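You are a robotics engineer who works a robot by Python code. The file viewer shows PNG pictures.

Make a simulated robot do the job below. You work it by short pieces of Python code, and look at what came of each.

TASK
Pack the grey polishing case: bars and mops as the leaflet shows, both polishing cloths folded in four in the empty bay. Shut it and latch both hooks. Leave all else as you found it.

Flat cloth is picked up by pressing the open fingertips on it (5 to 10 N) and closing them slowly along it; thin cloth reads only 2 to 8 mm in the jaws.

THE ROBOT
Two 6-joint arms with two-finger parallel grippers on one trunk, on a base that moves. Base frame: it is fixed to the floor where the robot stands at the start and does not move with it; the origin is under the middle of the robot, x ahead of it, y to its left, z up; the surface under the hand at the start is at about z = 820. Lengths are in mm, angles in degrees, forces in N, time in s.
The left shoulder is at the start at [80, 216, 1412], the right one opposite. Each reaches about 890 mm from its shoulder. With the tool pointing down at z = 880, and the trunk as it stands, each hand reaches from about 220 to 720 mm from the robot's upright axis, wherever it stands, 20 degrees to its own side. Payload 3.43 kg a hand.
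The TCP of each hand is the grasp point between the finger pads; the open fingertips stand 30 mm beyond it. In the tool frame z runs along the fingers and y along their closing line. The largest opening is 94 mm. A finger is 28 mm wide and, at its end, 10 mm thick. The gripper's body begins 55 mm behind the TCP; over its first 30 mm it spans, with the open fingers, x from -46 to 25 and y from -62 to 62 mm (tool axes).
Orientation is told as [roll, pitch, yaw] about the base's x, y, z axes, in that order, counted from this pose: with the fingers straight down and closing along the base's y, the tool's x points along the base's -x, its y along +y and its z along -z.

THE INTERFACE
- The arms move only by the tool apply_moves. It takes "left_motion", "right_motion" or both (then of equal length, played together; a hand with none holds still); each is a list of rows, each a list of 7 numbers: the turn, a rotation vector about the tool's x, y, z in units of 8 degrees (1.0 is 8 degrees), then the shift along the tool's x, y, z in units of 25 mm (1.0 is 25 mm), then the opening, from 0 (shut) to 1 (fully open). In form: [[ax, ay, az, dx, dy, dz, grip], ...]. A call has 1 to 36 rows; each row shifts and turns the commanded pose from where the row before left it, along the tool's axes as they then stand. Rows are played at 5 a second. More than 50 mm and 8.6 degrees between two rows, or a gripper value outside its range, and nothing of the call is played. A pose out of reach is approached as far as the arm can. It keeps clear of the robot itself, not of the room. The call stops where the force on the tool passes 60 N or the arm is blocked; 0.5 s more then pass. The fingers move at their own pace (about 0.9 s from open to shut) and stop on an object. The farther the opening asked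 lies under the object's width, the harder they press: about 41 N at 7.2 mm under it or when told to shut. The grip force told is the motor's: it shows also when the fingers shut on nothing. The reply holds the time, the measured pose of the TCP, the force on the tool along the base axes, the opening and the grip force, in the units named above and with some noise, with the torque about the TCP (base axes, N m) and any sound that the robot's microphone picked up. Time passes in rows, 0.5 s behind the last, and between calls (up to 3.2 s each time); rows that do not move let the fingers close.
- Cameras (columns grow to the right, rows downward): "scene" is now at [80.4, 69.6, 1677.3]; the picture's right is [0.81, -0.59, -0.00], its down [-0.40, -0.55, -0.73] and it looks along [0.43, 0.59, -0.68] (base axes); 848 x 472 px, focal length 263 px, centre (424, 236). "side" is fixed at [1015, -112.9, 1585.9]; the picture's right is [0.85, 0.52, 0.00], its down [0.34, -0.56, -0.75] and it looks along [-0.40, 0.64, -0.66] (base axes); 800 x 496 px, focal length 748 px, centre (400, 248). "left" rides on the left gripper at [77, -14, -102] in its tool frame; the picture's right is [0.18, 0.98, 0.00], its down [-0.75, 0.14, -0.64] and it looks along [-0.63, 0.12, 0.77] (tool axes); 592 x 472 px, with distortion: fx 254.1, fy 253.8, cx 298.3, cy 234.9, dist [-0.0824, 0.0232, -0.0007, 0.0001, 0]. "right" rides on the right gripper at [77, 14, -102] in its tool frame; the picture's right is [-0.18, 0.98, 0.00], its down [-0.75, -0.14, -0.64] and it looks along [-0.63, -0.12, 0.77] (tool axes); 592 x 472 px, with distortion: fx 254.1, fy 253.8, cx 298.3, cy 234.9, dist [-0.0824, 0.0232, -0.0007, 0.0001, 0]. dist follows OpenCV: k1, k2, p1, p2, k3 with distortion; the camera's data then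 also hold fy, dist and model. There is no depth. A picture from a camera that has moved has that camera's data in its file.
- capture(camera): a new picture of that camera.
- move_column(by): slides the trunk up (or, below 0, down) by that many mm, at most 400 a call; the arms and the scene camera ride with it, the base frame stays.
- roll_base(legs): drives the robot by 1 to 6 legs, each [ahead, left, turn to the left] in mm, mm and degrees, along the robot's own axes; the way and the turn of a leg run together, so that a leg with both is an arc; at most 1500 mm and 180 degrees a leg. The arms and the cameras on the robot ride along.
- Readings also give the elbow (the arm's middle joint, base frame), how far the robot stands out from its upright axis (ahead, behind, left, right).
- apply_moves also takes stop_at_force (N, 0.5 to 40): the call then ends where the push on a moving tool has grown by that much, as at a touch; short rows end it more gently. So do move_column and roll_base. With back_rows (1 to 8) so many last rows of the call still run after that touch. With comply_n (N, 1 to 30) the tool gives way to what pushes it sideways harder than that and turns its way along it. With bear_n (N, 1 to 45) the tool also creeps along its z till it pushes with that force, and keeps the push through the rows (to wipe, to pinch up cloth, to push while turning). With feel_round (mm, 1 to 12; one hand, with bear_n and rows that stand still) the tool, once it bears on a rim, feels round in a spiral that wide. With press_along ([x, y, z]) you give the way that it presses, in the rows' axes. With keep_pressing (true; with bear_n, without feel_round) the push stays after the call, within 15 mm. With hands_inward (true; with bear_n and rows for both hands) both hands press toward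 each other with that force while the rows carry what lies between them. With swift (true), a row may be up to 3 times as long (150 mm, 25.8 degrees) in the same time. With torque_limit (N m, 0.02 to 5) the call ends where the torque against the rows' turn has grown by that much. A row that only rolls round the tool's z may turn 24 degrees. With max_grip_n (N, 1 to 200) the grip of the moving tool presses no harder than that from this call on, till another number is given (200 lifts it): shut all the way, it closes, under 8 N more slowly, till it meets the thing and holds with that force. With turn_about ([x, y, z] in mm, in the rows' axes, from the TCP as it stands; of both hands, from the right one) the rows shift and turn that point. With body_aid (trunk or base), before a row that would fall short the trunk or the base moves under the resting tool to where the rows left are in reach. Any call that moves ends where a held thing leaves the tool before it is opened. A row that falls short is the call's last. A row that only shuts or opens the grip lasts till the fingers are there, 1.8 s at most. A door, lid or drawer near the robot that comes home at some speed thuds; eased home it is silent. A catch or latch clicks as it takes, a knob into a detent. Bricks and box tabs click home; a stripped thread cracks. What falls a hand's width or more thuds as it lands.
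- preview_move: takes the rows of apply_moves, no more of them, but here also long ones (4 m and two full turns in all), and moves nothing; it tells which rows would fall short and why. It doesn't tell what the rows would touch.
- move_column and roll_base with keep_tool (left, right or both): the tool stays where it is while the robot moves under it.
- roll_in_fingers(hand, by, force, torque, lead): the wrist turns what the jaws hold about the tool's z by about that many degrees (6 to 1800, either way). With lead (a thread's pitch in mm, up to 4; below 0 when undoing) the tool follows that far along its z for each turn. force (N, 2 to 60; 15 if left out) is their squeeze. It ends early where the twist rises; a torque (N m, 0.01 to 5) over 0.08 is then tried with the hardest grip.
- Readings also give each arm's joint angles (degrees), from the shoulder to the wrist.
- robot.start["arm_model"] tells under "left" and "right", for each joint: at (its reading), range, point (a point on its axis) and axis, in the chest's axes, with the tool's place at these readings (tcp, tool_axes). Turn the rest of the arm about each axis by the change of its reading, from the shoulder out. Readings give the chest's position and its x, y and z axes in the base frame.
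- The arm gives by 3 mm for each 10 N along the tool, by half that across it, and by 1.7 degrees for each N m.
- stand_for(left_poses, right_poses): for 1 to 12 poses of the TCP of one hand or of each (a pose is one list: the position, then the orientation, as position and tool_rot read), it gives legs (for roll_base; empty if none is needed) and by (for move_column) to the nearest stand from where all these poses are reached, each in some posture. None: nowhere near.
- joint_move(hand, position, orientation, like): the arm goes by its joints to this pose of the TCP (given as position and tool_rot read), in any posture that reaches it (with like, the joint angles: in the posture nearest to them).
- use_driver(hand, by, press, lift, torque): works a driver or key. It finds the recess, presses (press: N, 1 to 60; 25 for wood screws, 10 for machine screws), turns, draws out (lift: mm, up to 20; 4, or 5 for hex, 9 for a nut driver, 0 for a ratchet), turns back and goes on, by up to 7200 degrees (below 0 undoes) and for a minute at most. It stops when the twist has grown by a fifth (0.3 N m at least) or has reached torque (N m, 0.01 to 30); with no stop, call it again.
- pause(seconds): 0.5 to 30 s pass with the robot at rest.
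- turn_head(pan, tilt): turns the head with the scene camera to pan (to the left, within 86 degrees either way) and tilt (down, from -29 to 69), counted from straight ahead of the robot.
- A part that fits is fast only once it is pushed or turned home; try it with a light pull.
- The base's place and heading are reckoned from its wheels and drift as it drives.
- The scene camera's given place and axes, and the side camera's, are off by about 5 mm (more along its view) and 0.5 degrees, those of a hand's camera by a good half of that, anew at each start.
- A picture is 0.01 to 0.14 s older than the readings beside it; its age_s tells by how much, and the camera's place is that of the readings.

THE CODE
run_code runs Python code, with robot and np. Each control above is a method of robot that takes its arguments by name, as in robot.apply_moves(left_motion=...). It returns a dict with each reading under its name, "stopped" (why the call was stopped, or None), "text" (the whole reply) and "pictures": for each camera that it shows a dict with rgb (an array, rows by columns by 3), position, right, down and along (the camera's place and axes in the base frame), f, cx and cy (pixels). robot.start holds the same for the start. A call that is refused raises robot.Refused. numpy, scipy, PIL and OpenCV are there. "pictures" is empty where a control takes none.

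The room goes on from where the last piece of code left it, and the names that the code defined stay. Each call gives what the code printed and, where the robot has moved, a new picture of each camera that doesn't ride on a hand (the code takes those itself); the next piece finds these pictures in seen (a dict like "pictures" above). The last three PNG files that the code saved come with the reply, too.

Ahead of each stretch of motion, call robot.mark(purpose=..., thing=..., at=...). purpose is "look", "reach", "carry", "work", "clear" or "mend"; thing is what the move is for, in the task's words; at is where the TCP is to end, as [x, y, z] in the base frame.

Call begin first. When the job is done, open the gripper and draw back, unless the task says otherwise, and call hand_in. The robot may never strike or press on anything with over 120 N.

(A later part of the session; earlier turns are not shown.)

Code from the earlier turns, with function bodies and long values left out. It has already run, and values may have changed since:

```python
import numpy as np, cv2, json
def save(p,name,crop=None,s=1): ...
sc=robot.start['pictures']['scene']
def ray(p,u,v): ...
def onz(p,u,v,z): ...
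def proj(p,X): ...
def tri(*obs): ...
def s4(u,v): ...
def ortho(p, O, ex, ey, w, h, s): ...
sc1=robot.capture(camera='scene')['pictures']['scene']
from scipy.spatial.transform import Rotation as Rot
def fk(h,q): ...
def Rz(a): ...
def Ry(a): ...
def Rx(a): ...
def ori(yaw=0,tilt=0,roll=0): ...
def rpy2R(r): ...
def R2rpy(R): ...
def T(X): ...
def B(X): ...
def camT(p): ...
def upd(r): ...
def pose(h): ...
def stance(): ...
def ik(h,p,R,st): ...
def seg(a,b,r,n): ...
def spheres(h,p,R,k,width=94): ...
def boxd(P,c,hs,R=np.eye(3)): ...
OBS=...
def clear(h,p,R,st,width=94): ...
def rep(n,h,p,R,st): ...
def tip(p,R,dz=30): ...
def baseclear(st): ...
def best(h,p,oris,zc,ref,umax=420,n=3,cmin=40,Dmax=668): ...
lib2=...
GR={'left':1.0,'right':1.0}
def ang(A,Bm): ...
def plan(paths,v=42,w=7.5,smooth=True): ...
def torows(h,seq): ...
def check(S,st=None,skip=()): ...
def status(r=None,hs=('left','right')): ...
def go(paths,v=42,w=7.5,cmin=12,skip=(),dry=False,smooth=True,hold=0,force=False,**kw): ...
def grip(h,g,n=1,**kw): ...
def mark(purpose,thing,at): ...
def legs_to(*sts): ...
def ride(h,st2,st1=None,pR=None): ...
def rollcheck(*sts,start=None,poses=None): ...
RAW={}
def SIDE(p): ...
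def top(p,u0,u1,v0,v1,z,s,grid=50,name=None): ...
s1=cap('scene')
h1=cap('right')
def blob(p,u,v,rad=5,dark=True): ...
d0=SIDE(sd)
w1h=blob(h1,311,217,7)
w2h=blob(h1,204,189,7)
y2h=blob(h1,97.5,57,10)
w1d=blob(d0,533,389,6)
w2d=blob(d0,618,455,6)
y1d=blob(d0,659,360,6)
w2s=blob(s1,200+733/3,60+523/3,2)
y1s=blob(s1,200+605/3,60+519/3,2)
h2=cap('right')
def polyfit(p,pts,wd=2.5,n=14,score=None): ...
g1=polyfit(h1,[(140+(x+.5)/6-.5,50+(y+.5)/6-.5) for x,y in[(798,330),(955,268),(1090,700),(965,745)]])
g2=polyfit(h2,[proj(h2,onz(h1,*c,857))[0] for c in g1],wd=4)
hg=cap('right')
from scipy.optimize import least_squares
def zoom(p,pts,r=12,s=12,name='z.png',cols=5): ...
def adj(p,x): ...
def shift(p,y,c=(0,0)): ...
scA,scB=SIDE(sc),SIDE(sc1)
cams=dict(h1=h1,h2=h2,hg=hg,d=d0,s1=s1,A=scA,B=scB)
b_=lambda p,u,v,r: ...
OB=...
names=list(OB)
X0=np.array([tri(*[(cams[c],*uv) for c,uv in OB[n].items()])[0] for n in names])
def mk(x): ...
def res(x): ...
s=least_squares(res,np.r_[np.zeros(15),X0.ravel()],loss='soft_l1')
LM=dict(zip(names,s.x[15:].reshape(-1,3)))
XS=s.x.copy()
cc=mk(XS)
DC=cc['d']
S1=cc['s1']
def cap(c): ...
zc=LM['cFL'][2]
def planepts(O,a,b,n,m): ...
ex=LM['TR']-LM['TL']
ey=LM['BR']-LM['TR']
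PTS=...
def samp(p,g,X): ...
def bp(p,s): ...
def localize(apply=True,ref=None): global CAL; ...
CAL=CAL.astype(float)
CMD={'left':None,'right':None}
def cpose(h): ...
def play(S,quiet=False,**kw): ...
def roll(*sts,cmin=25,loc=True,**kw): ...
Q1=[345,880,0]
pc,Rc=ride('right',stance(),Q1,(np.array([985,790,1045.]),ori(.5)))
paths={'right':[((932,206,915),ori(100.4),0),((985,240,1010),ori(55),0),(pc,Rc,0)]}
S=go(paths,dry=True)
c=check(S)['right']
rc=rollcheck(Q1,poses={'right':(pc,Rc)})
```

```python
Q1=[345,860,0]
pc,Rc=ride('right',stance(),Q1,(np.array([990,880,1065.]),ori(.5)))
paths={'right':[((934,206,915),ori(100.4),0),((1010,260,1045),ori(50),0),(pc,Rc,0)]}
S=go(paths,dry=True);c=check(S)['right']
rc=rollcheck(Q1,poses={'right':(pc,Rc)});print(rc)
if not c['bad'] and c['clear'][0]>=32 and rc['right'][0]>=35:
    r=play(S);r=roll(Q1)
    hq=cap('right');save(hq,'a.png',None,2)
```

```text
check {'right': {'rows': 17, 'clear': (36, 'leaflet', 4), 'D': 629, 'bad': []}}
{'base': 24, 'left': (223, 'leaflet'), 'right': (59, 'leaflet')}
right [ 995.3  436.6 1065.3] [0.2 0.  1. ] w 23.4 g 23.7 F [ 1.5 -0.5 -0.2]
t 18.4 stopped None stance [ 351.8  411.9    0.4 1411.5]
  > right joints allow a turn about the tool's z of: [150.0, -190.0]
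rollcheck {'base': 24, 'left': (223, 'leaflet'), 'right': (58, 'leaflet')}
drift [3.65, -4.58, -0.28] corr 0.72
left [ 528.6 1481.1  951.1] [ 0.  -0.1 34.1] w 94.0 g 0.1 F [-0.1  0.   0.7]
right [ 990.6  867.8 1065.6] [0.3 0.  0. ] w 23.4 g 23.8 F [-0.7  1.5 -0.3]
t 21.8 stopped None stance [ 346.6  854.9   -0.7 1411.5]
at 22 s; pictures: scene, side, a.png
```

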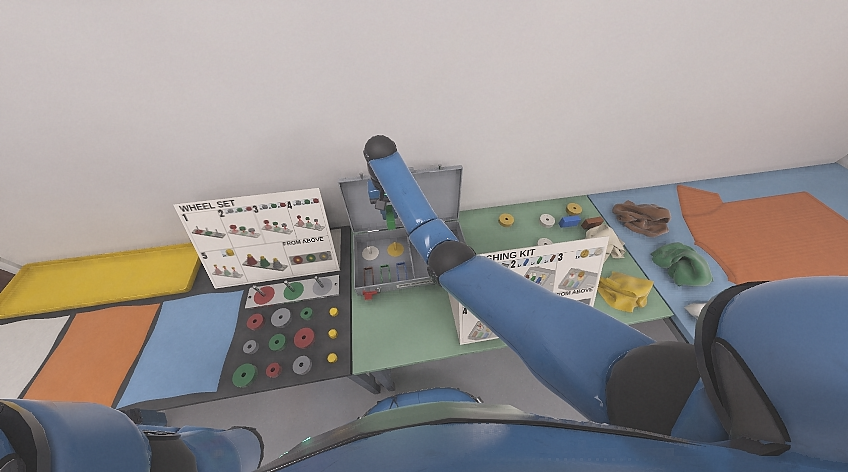

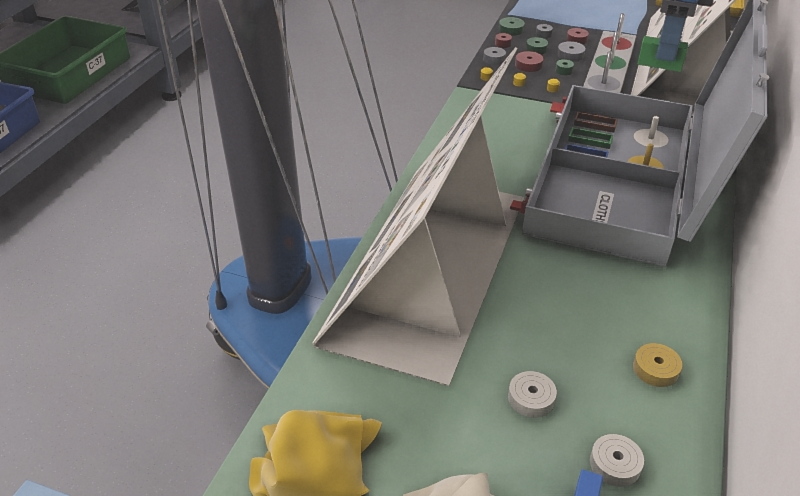

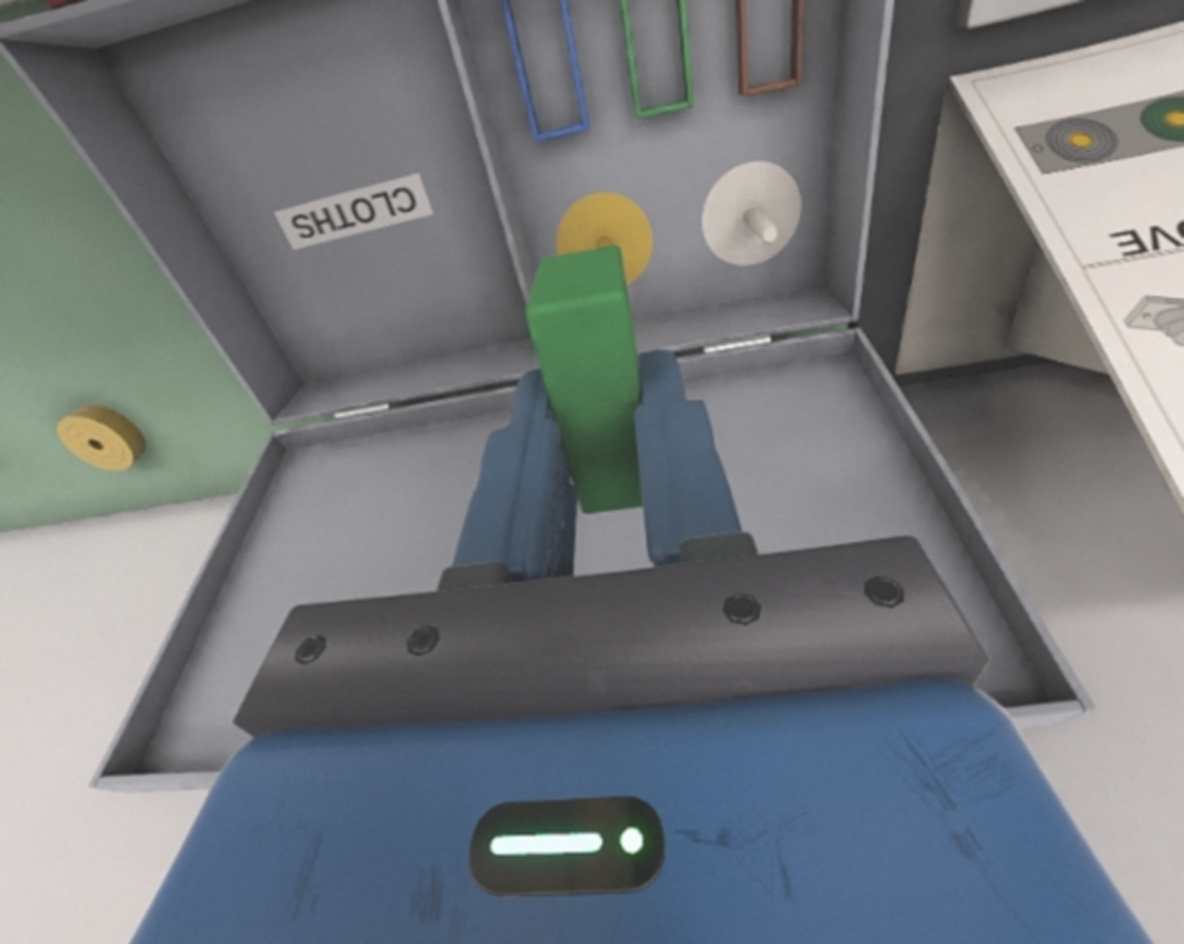

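```python
top(hq,880,1090,790,1040,835,5,name='b.png')
r=go({'right':[((935,905,975),ori(.5),0),((901,921,935),ori(.5),0)]},v=38)
hq2=cap('right');save(hq2,'a.png',None,2)
top(hq2,830,1040,790,1040,835,5,name='c.png');
```

```text
right [900.6 922.8 934.8] [0.1 0.  0.5] w 23.4 g 23.8 F [ 3.6 -0.5 -0.2]
t 23.6 stopped None stance [ 346.7  857.    -0.7 1411.5]
  > right joints allow a turn about the tool's z of: [140.0, -200.0]
at 24 s; pictures: scene, side, b.png, a.png, c.png
```

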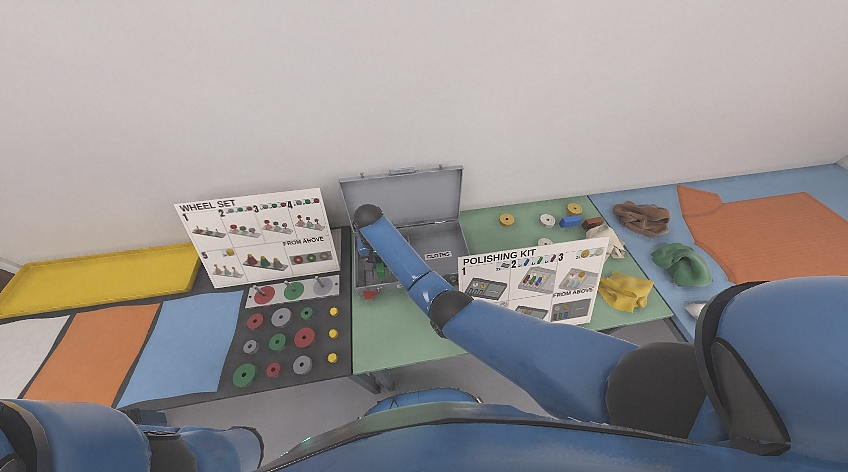

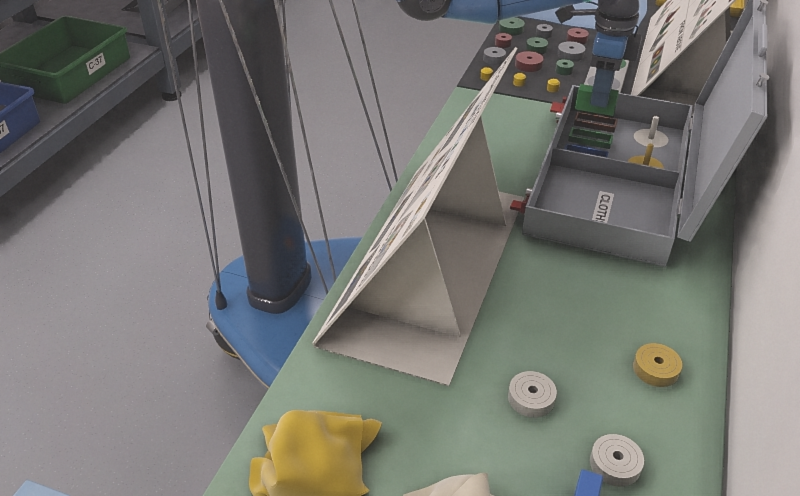

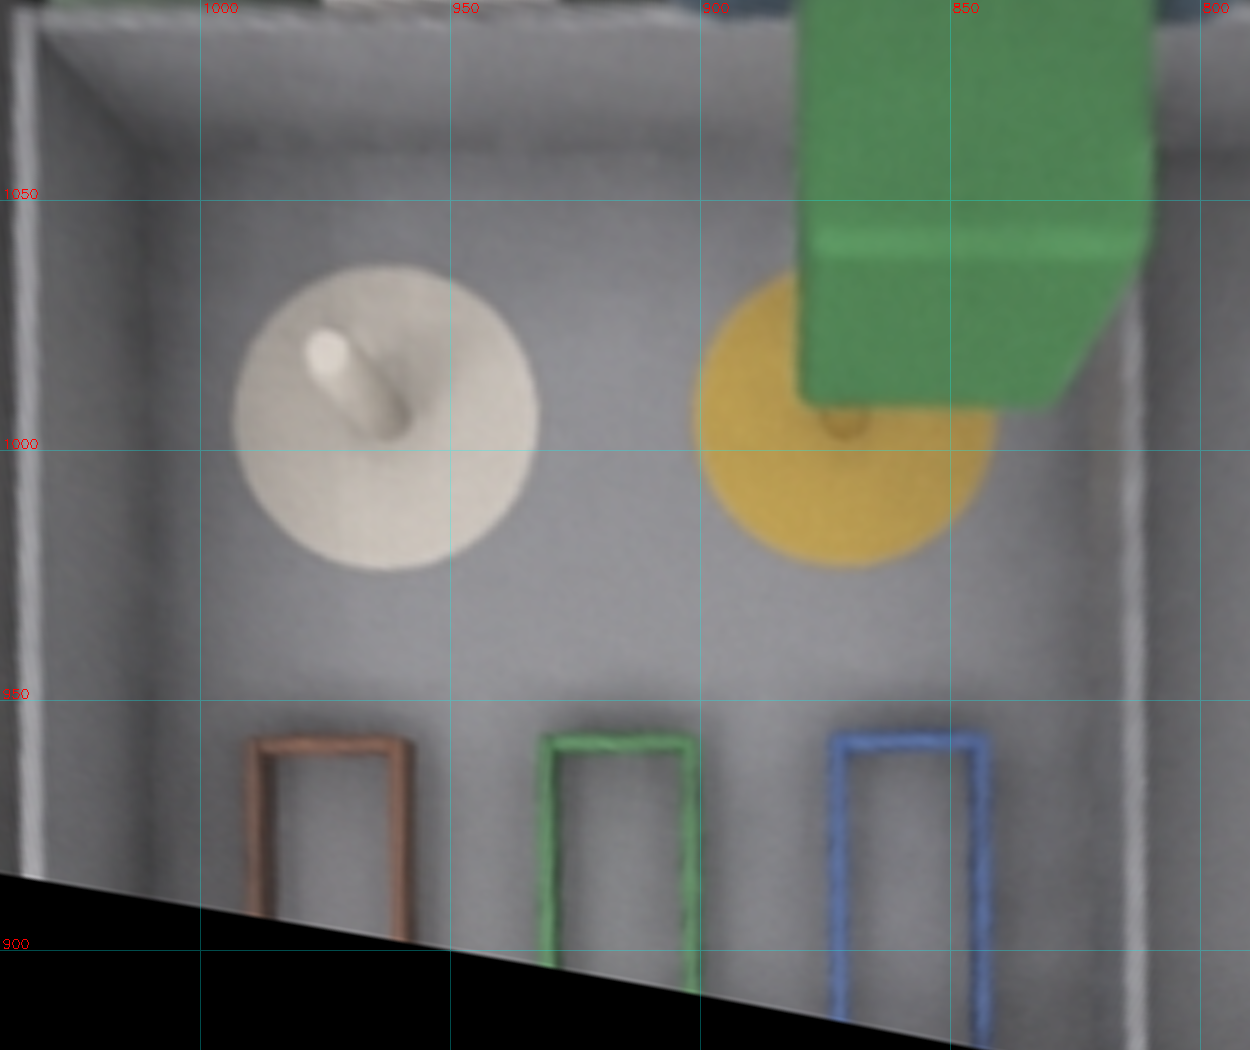

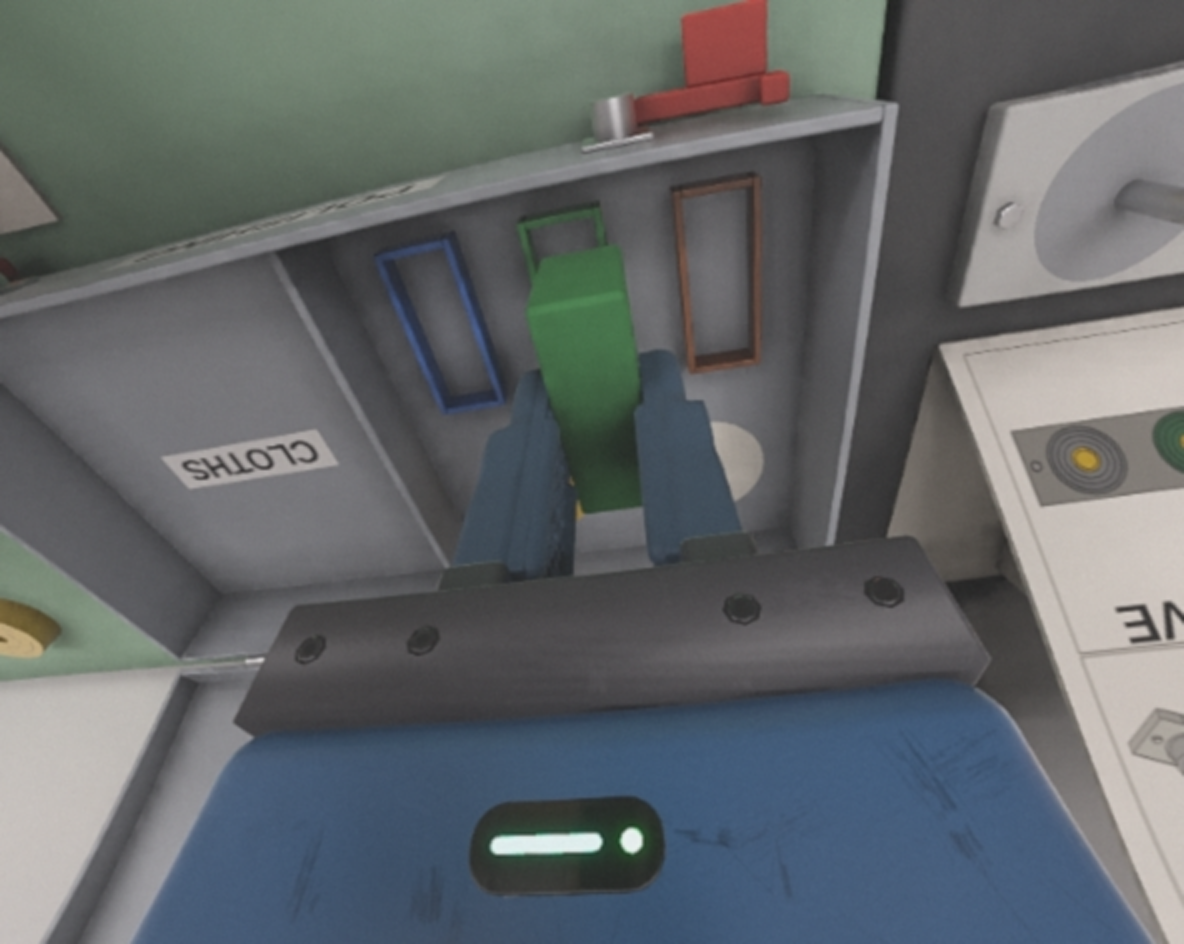

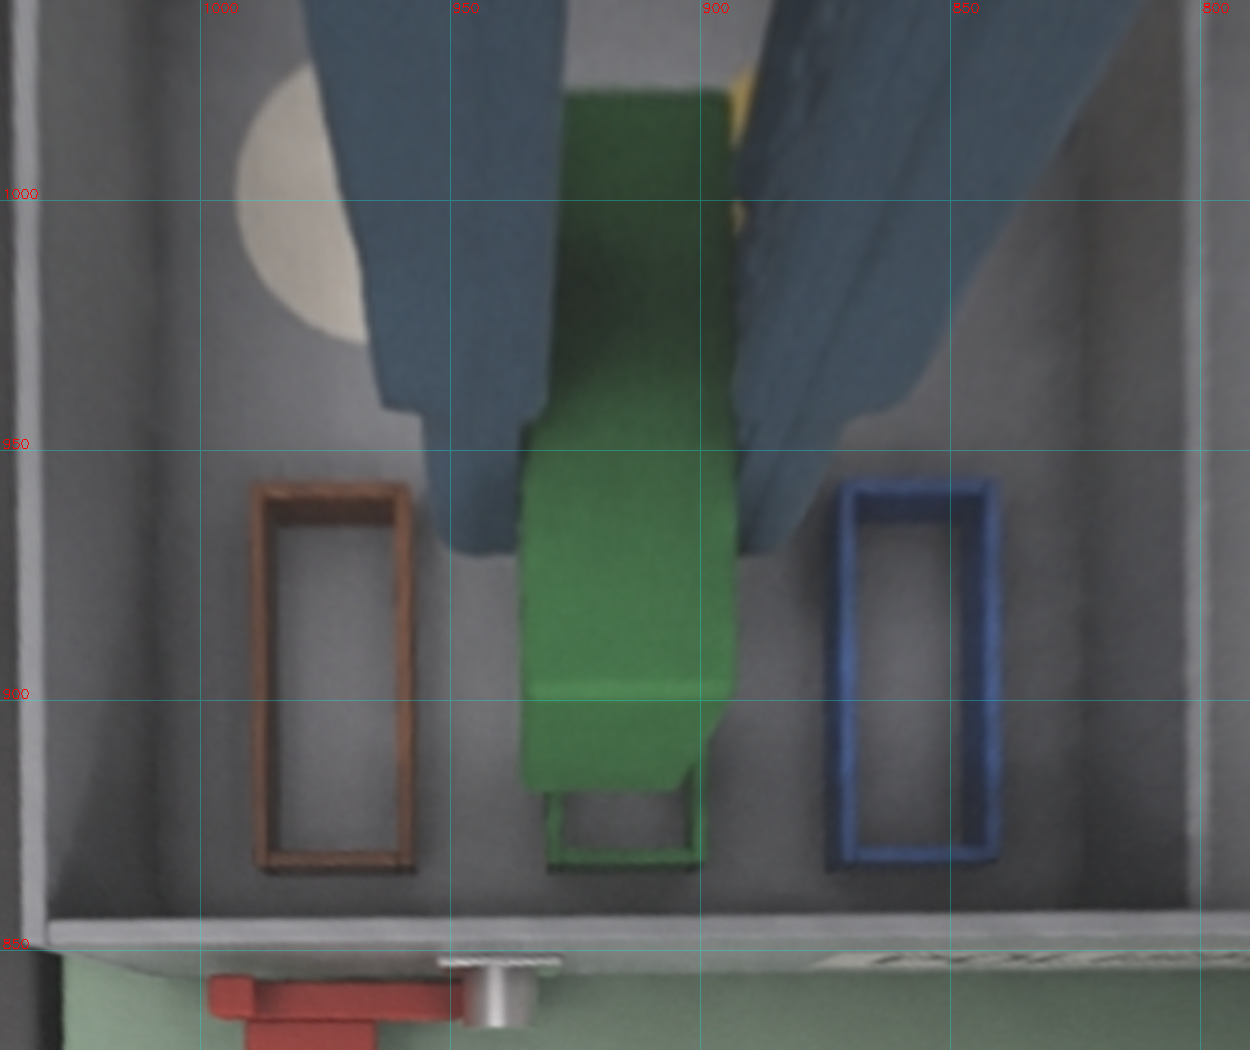

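```python
p,R=pose('right');print(p,hq2['position'])
c,_=cpose('right')
tgt=c+np.array([1.9,-8.6,0])
r=go({'right':[((tgt[0],tgt[1],893),ori(.5),0)]},v=22)
hq3=cap('right')
top(hq3,845,965,835,995,838,8,grid=10,name='a.png')
dq=cap('side');save(dq,'b.png',(540,60,700,180),8)
```

```text
[900.6 922.8 934.8] [ 824.8  936.8 1037.7]
right [903.1 913.6 892.9] [0.1 0.1 0.4] w 23.4 g 23.5 F [-0.3  0.7 -0.3]
t 24.8 stopped None stance [ 346.6  857.1   -0.7 1411.5]
  > right joints allow a turn about the tool's z of: [140.0, -200.0]
at 25 s; pictures: scene, side, a.png, b.png
```

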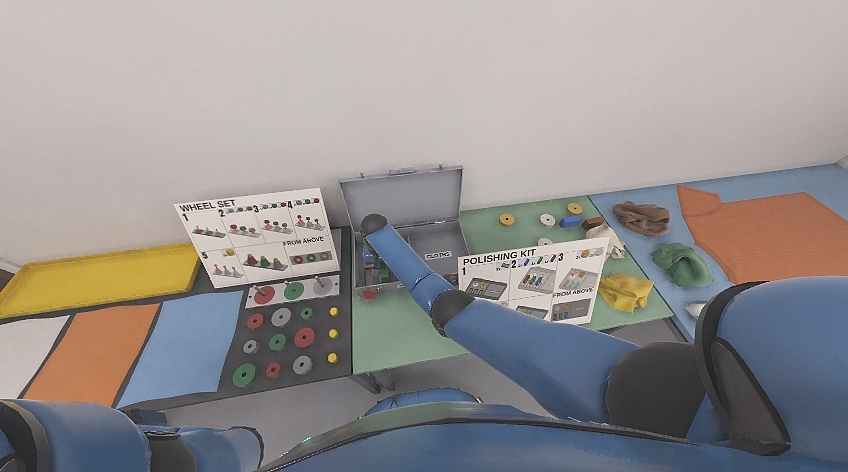

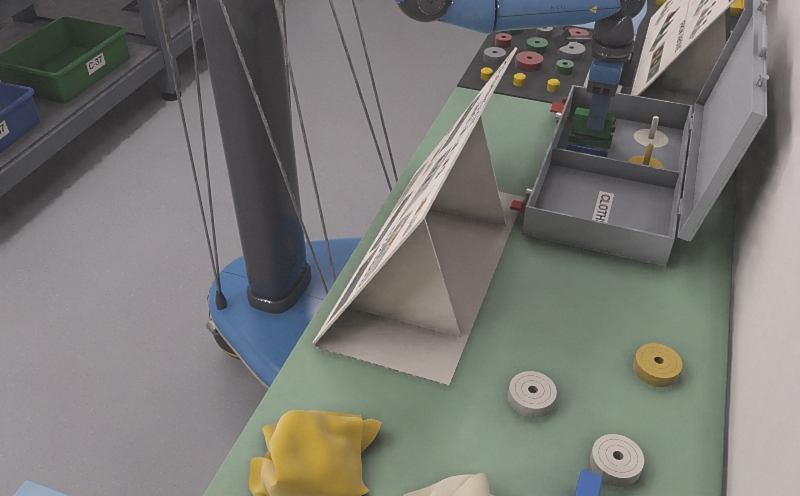

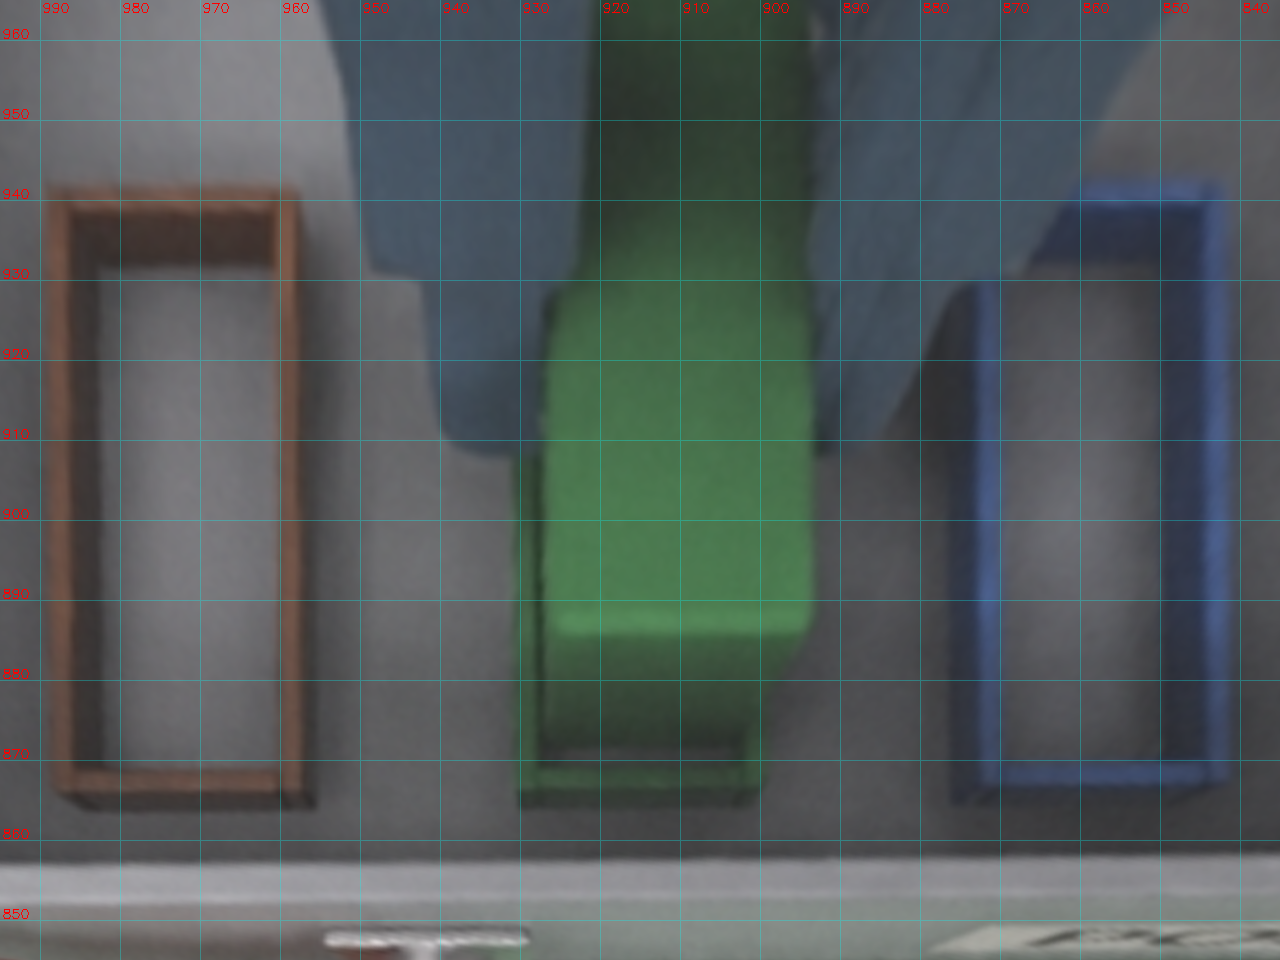

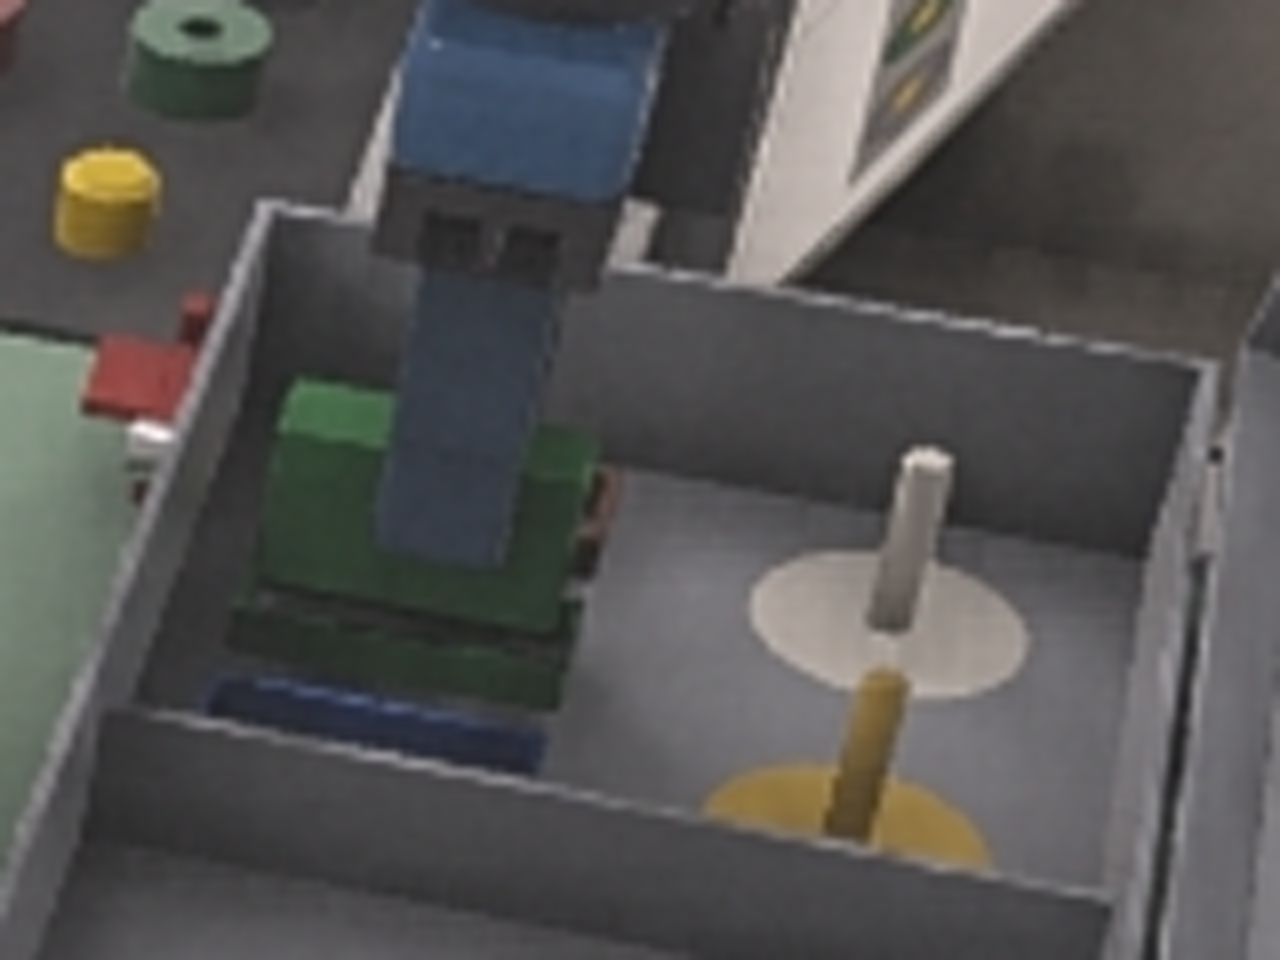

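```python
c,_=cpose('right')
r=go({'right':[((c[0]-.7,c[1]+.1,888),ori(.5),0),((c[0]-.7,c[1]+.1,869),ori(.5),0)]},v=4,stop_at_force=7)
hq4=cap('right')
top(hq4,845,965,835,995,838,8,grid=10,name='a.png');
```

```text
right [903.1 914.1 875.6] [0.1 0.  0.5] w 23.4 g 24.1 F [ 1.2 -0.9 -0.1]
t 27.1 stopped stopped in row 9 (right hand): the force on the tool changed by as much as was asked; the commanded pose now lies on the row's line, as far along as the tool got stance [ 346.7  857.    -0.7 1411.4]
  > right joints allow a turn about the tool's z of: [140.0, -200.0]
  > stopped in row 9 (right hand): the force on the tool changed by as much as was asked; the commanded pose now lies on the row's line, as far along as the tool got
at 27 s; pictures: scene, side, a.png
```

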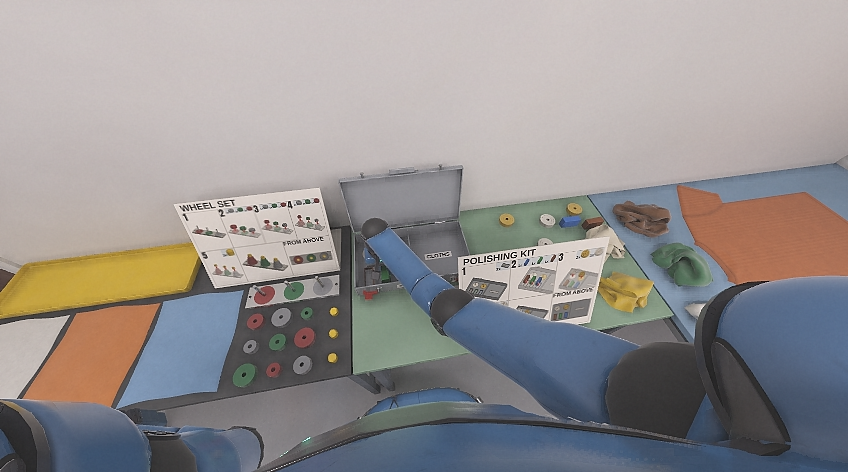

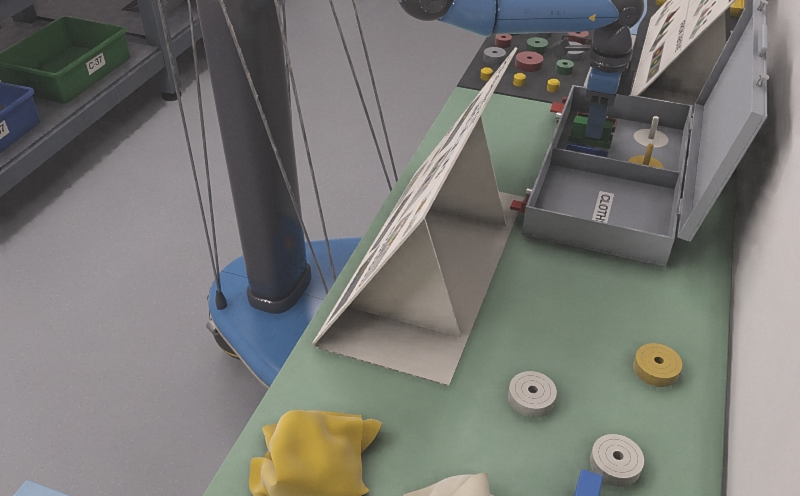

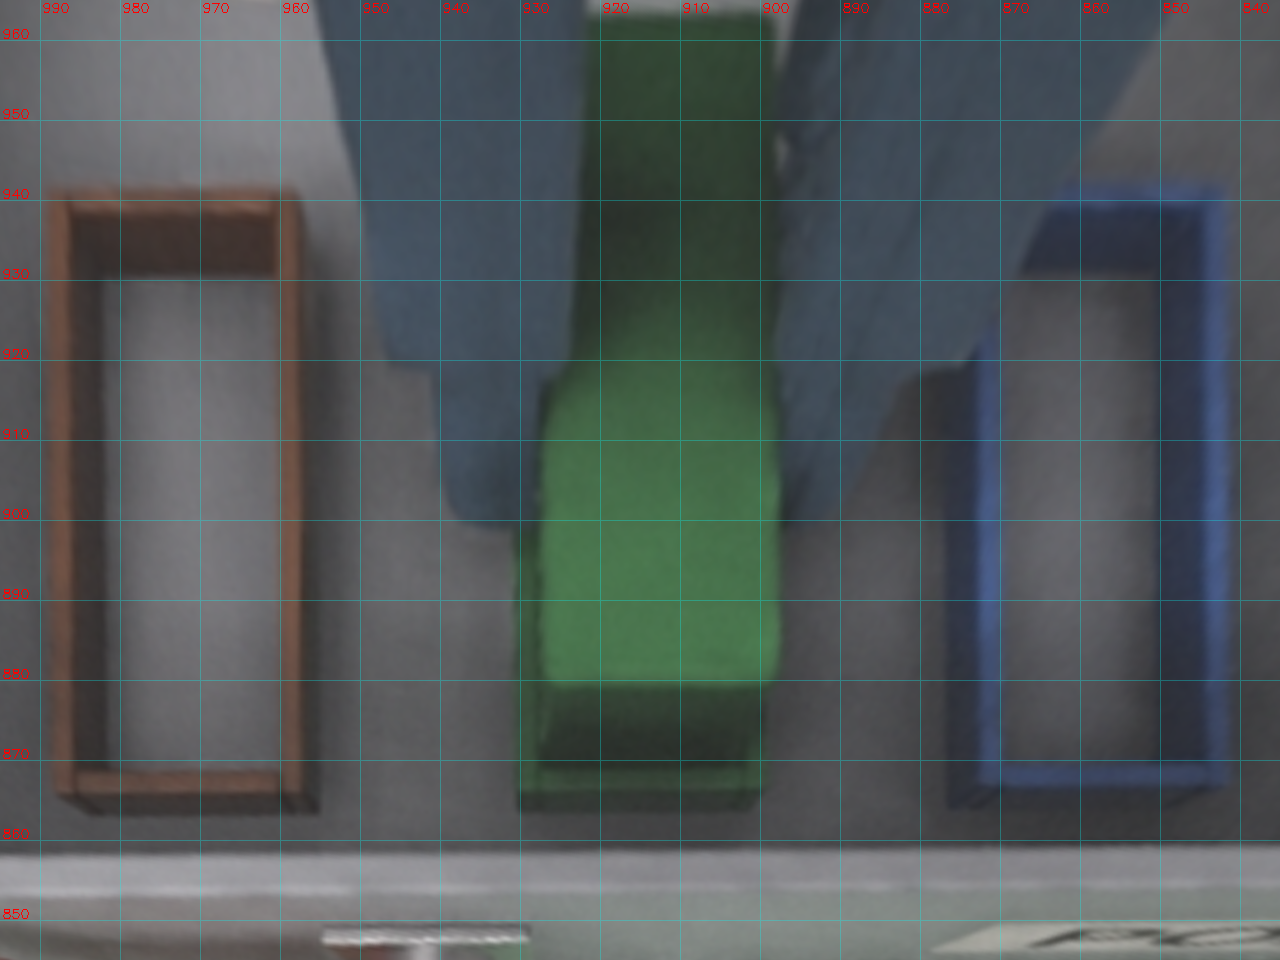

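```python
SLOT={'green':np.array([903.1,914.1])};SLOT['brown']=SLOT['green']+[-.5,57.7];SLOT['blue']=SLOT['green']+[.5,-57.7]
print(best('right',(1021,169,839),[(90,0)],1411,(345,860,0),cmin=42,Dmax=670,n=4))
def leave(stP,yaw,g,tilt=0,z=1065,vv=880,uu=990,dry=False,up=930):
    c,R=cpose('right');pc=np.array([uu,vv+stance()[1]-857,z]);Rc=ori(yaw,tilt)
    paths={'right':[((c[0],c[1],up),R,GR['right']),(pc,Rc,g)]}
    S=go(paths,dry=True);ck=check(S)['right'];rc=rollcheck(stP,poses={'right':(pc,Rc)});print(rc)
    assert not ck['bad'] and ck['clear'][0]>=22 and rc['right'][0]>=35 and rc['base']>=5
    if not dry: play(S,quiet=True)
P2=[400,460,0]
mark("clear","green bar",[990,880,1065])
grip('right',.42)
leave(P2,60,.48)
mark("reach","blue bar",[1021,169,869])
r=roll(P2)
S=go({'right':[((1035,250,1030),ori(85),.48),((1021,169,975),ori(90),.48),((1021,169,915),ori(90),.48)]},dry=True)
```

```text
[(399, [400, 480, -5, 1411], (90, 0), 660, 43), (402, [380, 460, 0, 1411], (90, 0), 659, 48), (404, [400, 460, 0, 1411], (90, 0), 642, 45), (407, [420, 460, 0, 1411], (90, 0), 625, 42)]
right [901.5 913.1 875.2] [0.1 0.  0.5] w 39.4 g 0.1 F [-0.8 -0.3 -0.1]
t 27.9 stopped None stance [ 346.2  856.7   -0.7 1411.5]
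  > right joints allow a turn about the tool's z of: [140.0, -200.0]
check {'right': {'rows': 12, 'clear': (52, 'lid', 11), 'D': 638, 'bad': []}}
{'base': 16, 'left': (191, 'leaflet'), 'right': (26, 'lid')}
Traceback (most recent call last):
  File "code22", line 13, in <module>
    leave(P2,60,.48)
    ~~~~~^^^^^^^^^^^
  File "code22", line 8, in leave
    assert not ck['bad'] and ck['clear'][0]>=22 and rc['right'][0]>=35 and rc['base']>=5
           ^^^^^^^^^^^^^^^^^^^^^^^^^^^^^^^^^^^^^^^^^^^^^^^^^^^^^^^^^^^^^^^^^^^^^^^^^^^^^
AssertionError
at 28 s; pictures: scene, side
```

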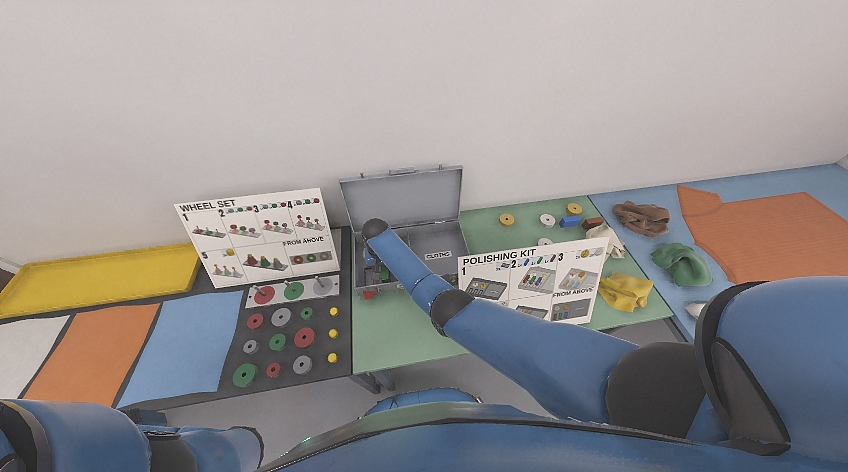

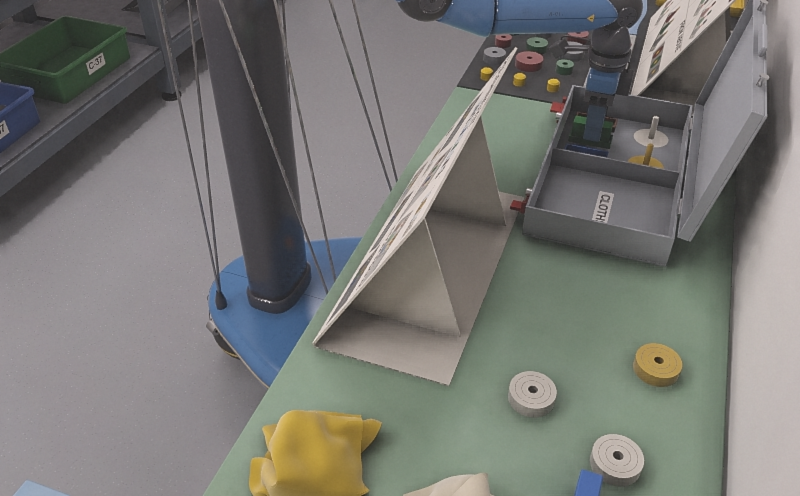

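```python
P2=[380,455,0]
leave(P2,60,.48,uu=975)
mark("reach","blue bar",[1021,169,869])
r=roll(P2)
S=go({'right':[((1030,260,1040),ori(85),.48),((1021,169,975),ori(90),.48),((1021,169,915),ori(90),.48)]},dry=True)
c=check(S)['right']
if not c['bad'] and c['clear'][0]>=30:
    play(S);localize();hb=cap('right');top(hb,950,1090,90,250,857,7,grid=10,name='a.png')
```

```text
check {'right': {'rows': 12, 'clear': (66, 'lid', 11), 'D': 638, 'bad': []}}
{'base': 19, 'left': (206, 'leaflet'), 'right': (48, 'lid')}
rollcheck {'base': 18, 'left': (206, 'leaflet'), 'right': (47, 'lid')}
drift [0.74, 3.15, -0.11] corr 0.95
left [ 554.5 1080.5  948.7] [-0.2  0.  34.9] w 94.0 g 0.0 F [ 1.  -0.5  1.9]
right [1010.4  485.8 1065.3] [-0.1  0.3 60.7] w 45.4 g 0.1 F [ 0.9 -0.8 -0.4]
t 33.5 stopped None stance [ 381.6  453.5    0.1 1411.4]
check {'right': {'rows': 12, 'clear': (19, 'leaflet', 4), 'D': 634, 'bad': []}}
at 34 s; pictures: scene, side
```

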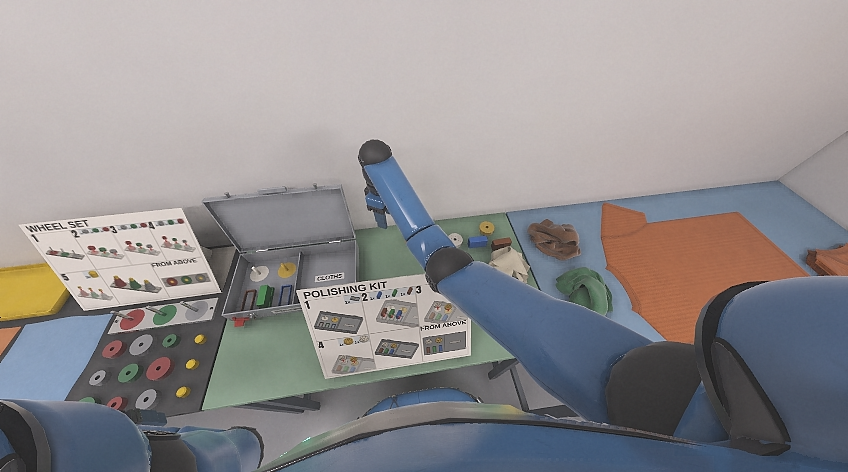

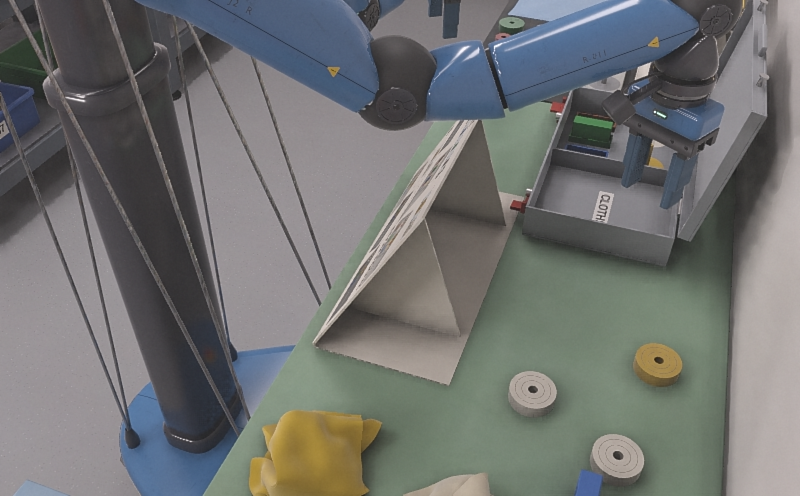

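```python
localize()
d=cap('side');k=clear('right',*pose('right'),stance(),45);im=cv2.resize(d['rgb'],None,fx=2,fy=2,interpolation=cv2.INTER_CUBIC)
for x,y,z,r_ in k['P']:
    uv=proj(d,[x,y,z])[0];rr=r_*d['f']/((np.array([x,y,z])-d['position'])@d['along'])
    cv2.circle(im,(int(uv[0]*2),int(uv[1]*2)),int(rr*2),(255,255,0),1)
save(im[:500,200:],'a.png')
for wp in [(1030,260,1040),(1050,280,1065),(1060,230,1060),(1060,260,1075)]:
    print(wp,check(plan({'right':[(wp,ori(85),.48),((1021,169,975),ori(90),.48),((1021,169,915),ori(90),.48)]})))
```

```text
drift [-0.0, 0.0, -0.0] corr 0.95
(1030, 260, 1040) {'right': {'rows': 12, 'clear': (19, 'leaflet', 4), 'D': 634, 'bad': []}}
(1050, 280, 1065) {'right': {'rows': 12, 'clear': (38, 'leaflet', 6), 'D': 634, 'bad': []}}
(1060, 230, 1060) {'right': {'rows': 13, 'clear': (38, 'leaflet', 3), 'D': 634, 'bad': []}}
(1060, 260, 1075) {'right': {'rows': 13, 'clear': (43, 'leaflet', 2), 'D': 634, 'bad': []}}
at 34 s; pictures: a.png
```

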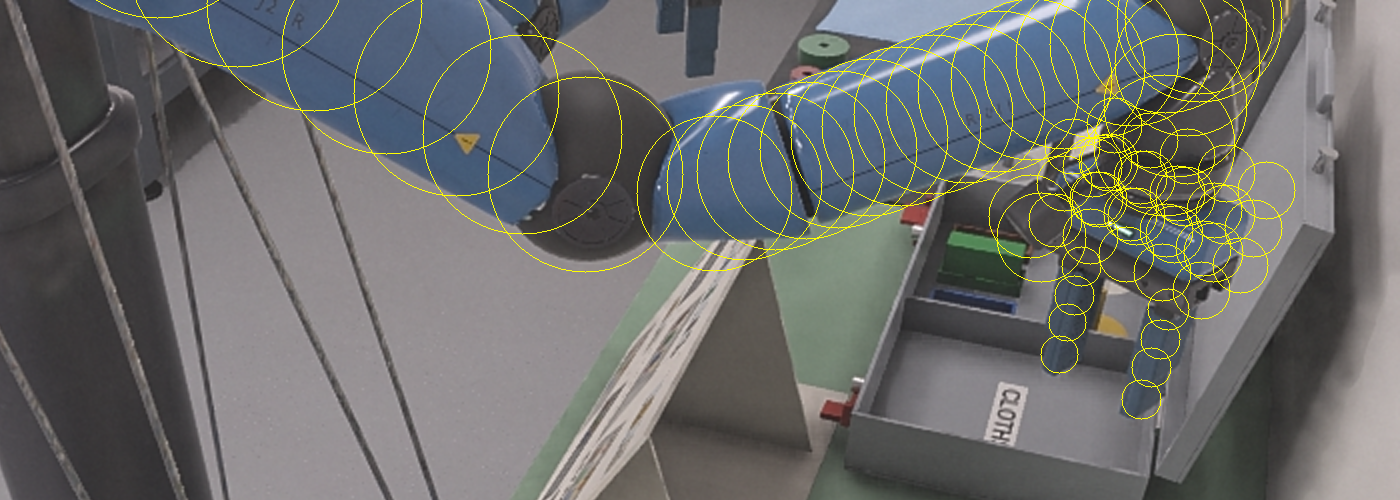

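```python
play(plan({'right':[((1050,280,1065),ori(85),.48),((1021,169,975),ori(90),.48),((1021,169,915),ori(90),.48)]}))
hb=cap('right');top(hb,950,1090,90,250,857,7,grid=10,name='a.png');
```

```text
right [1020.7  167.2  914.8] [ 0.1 -0.3 90. ] w 45.4 g 0.1 F [-0.2 -0.6  0.7]
t 37.1 stopped None stance [ 381.6  450.1    0.1 1411.5]
  > right joints allow a turn about the tool's z of: [270.0, -70.0]
at 37 s; pictures: scene, side, a.png
```

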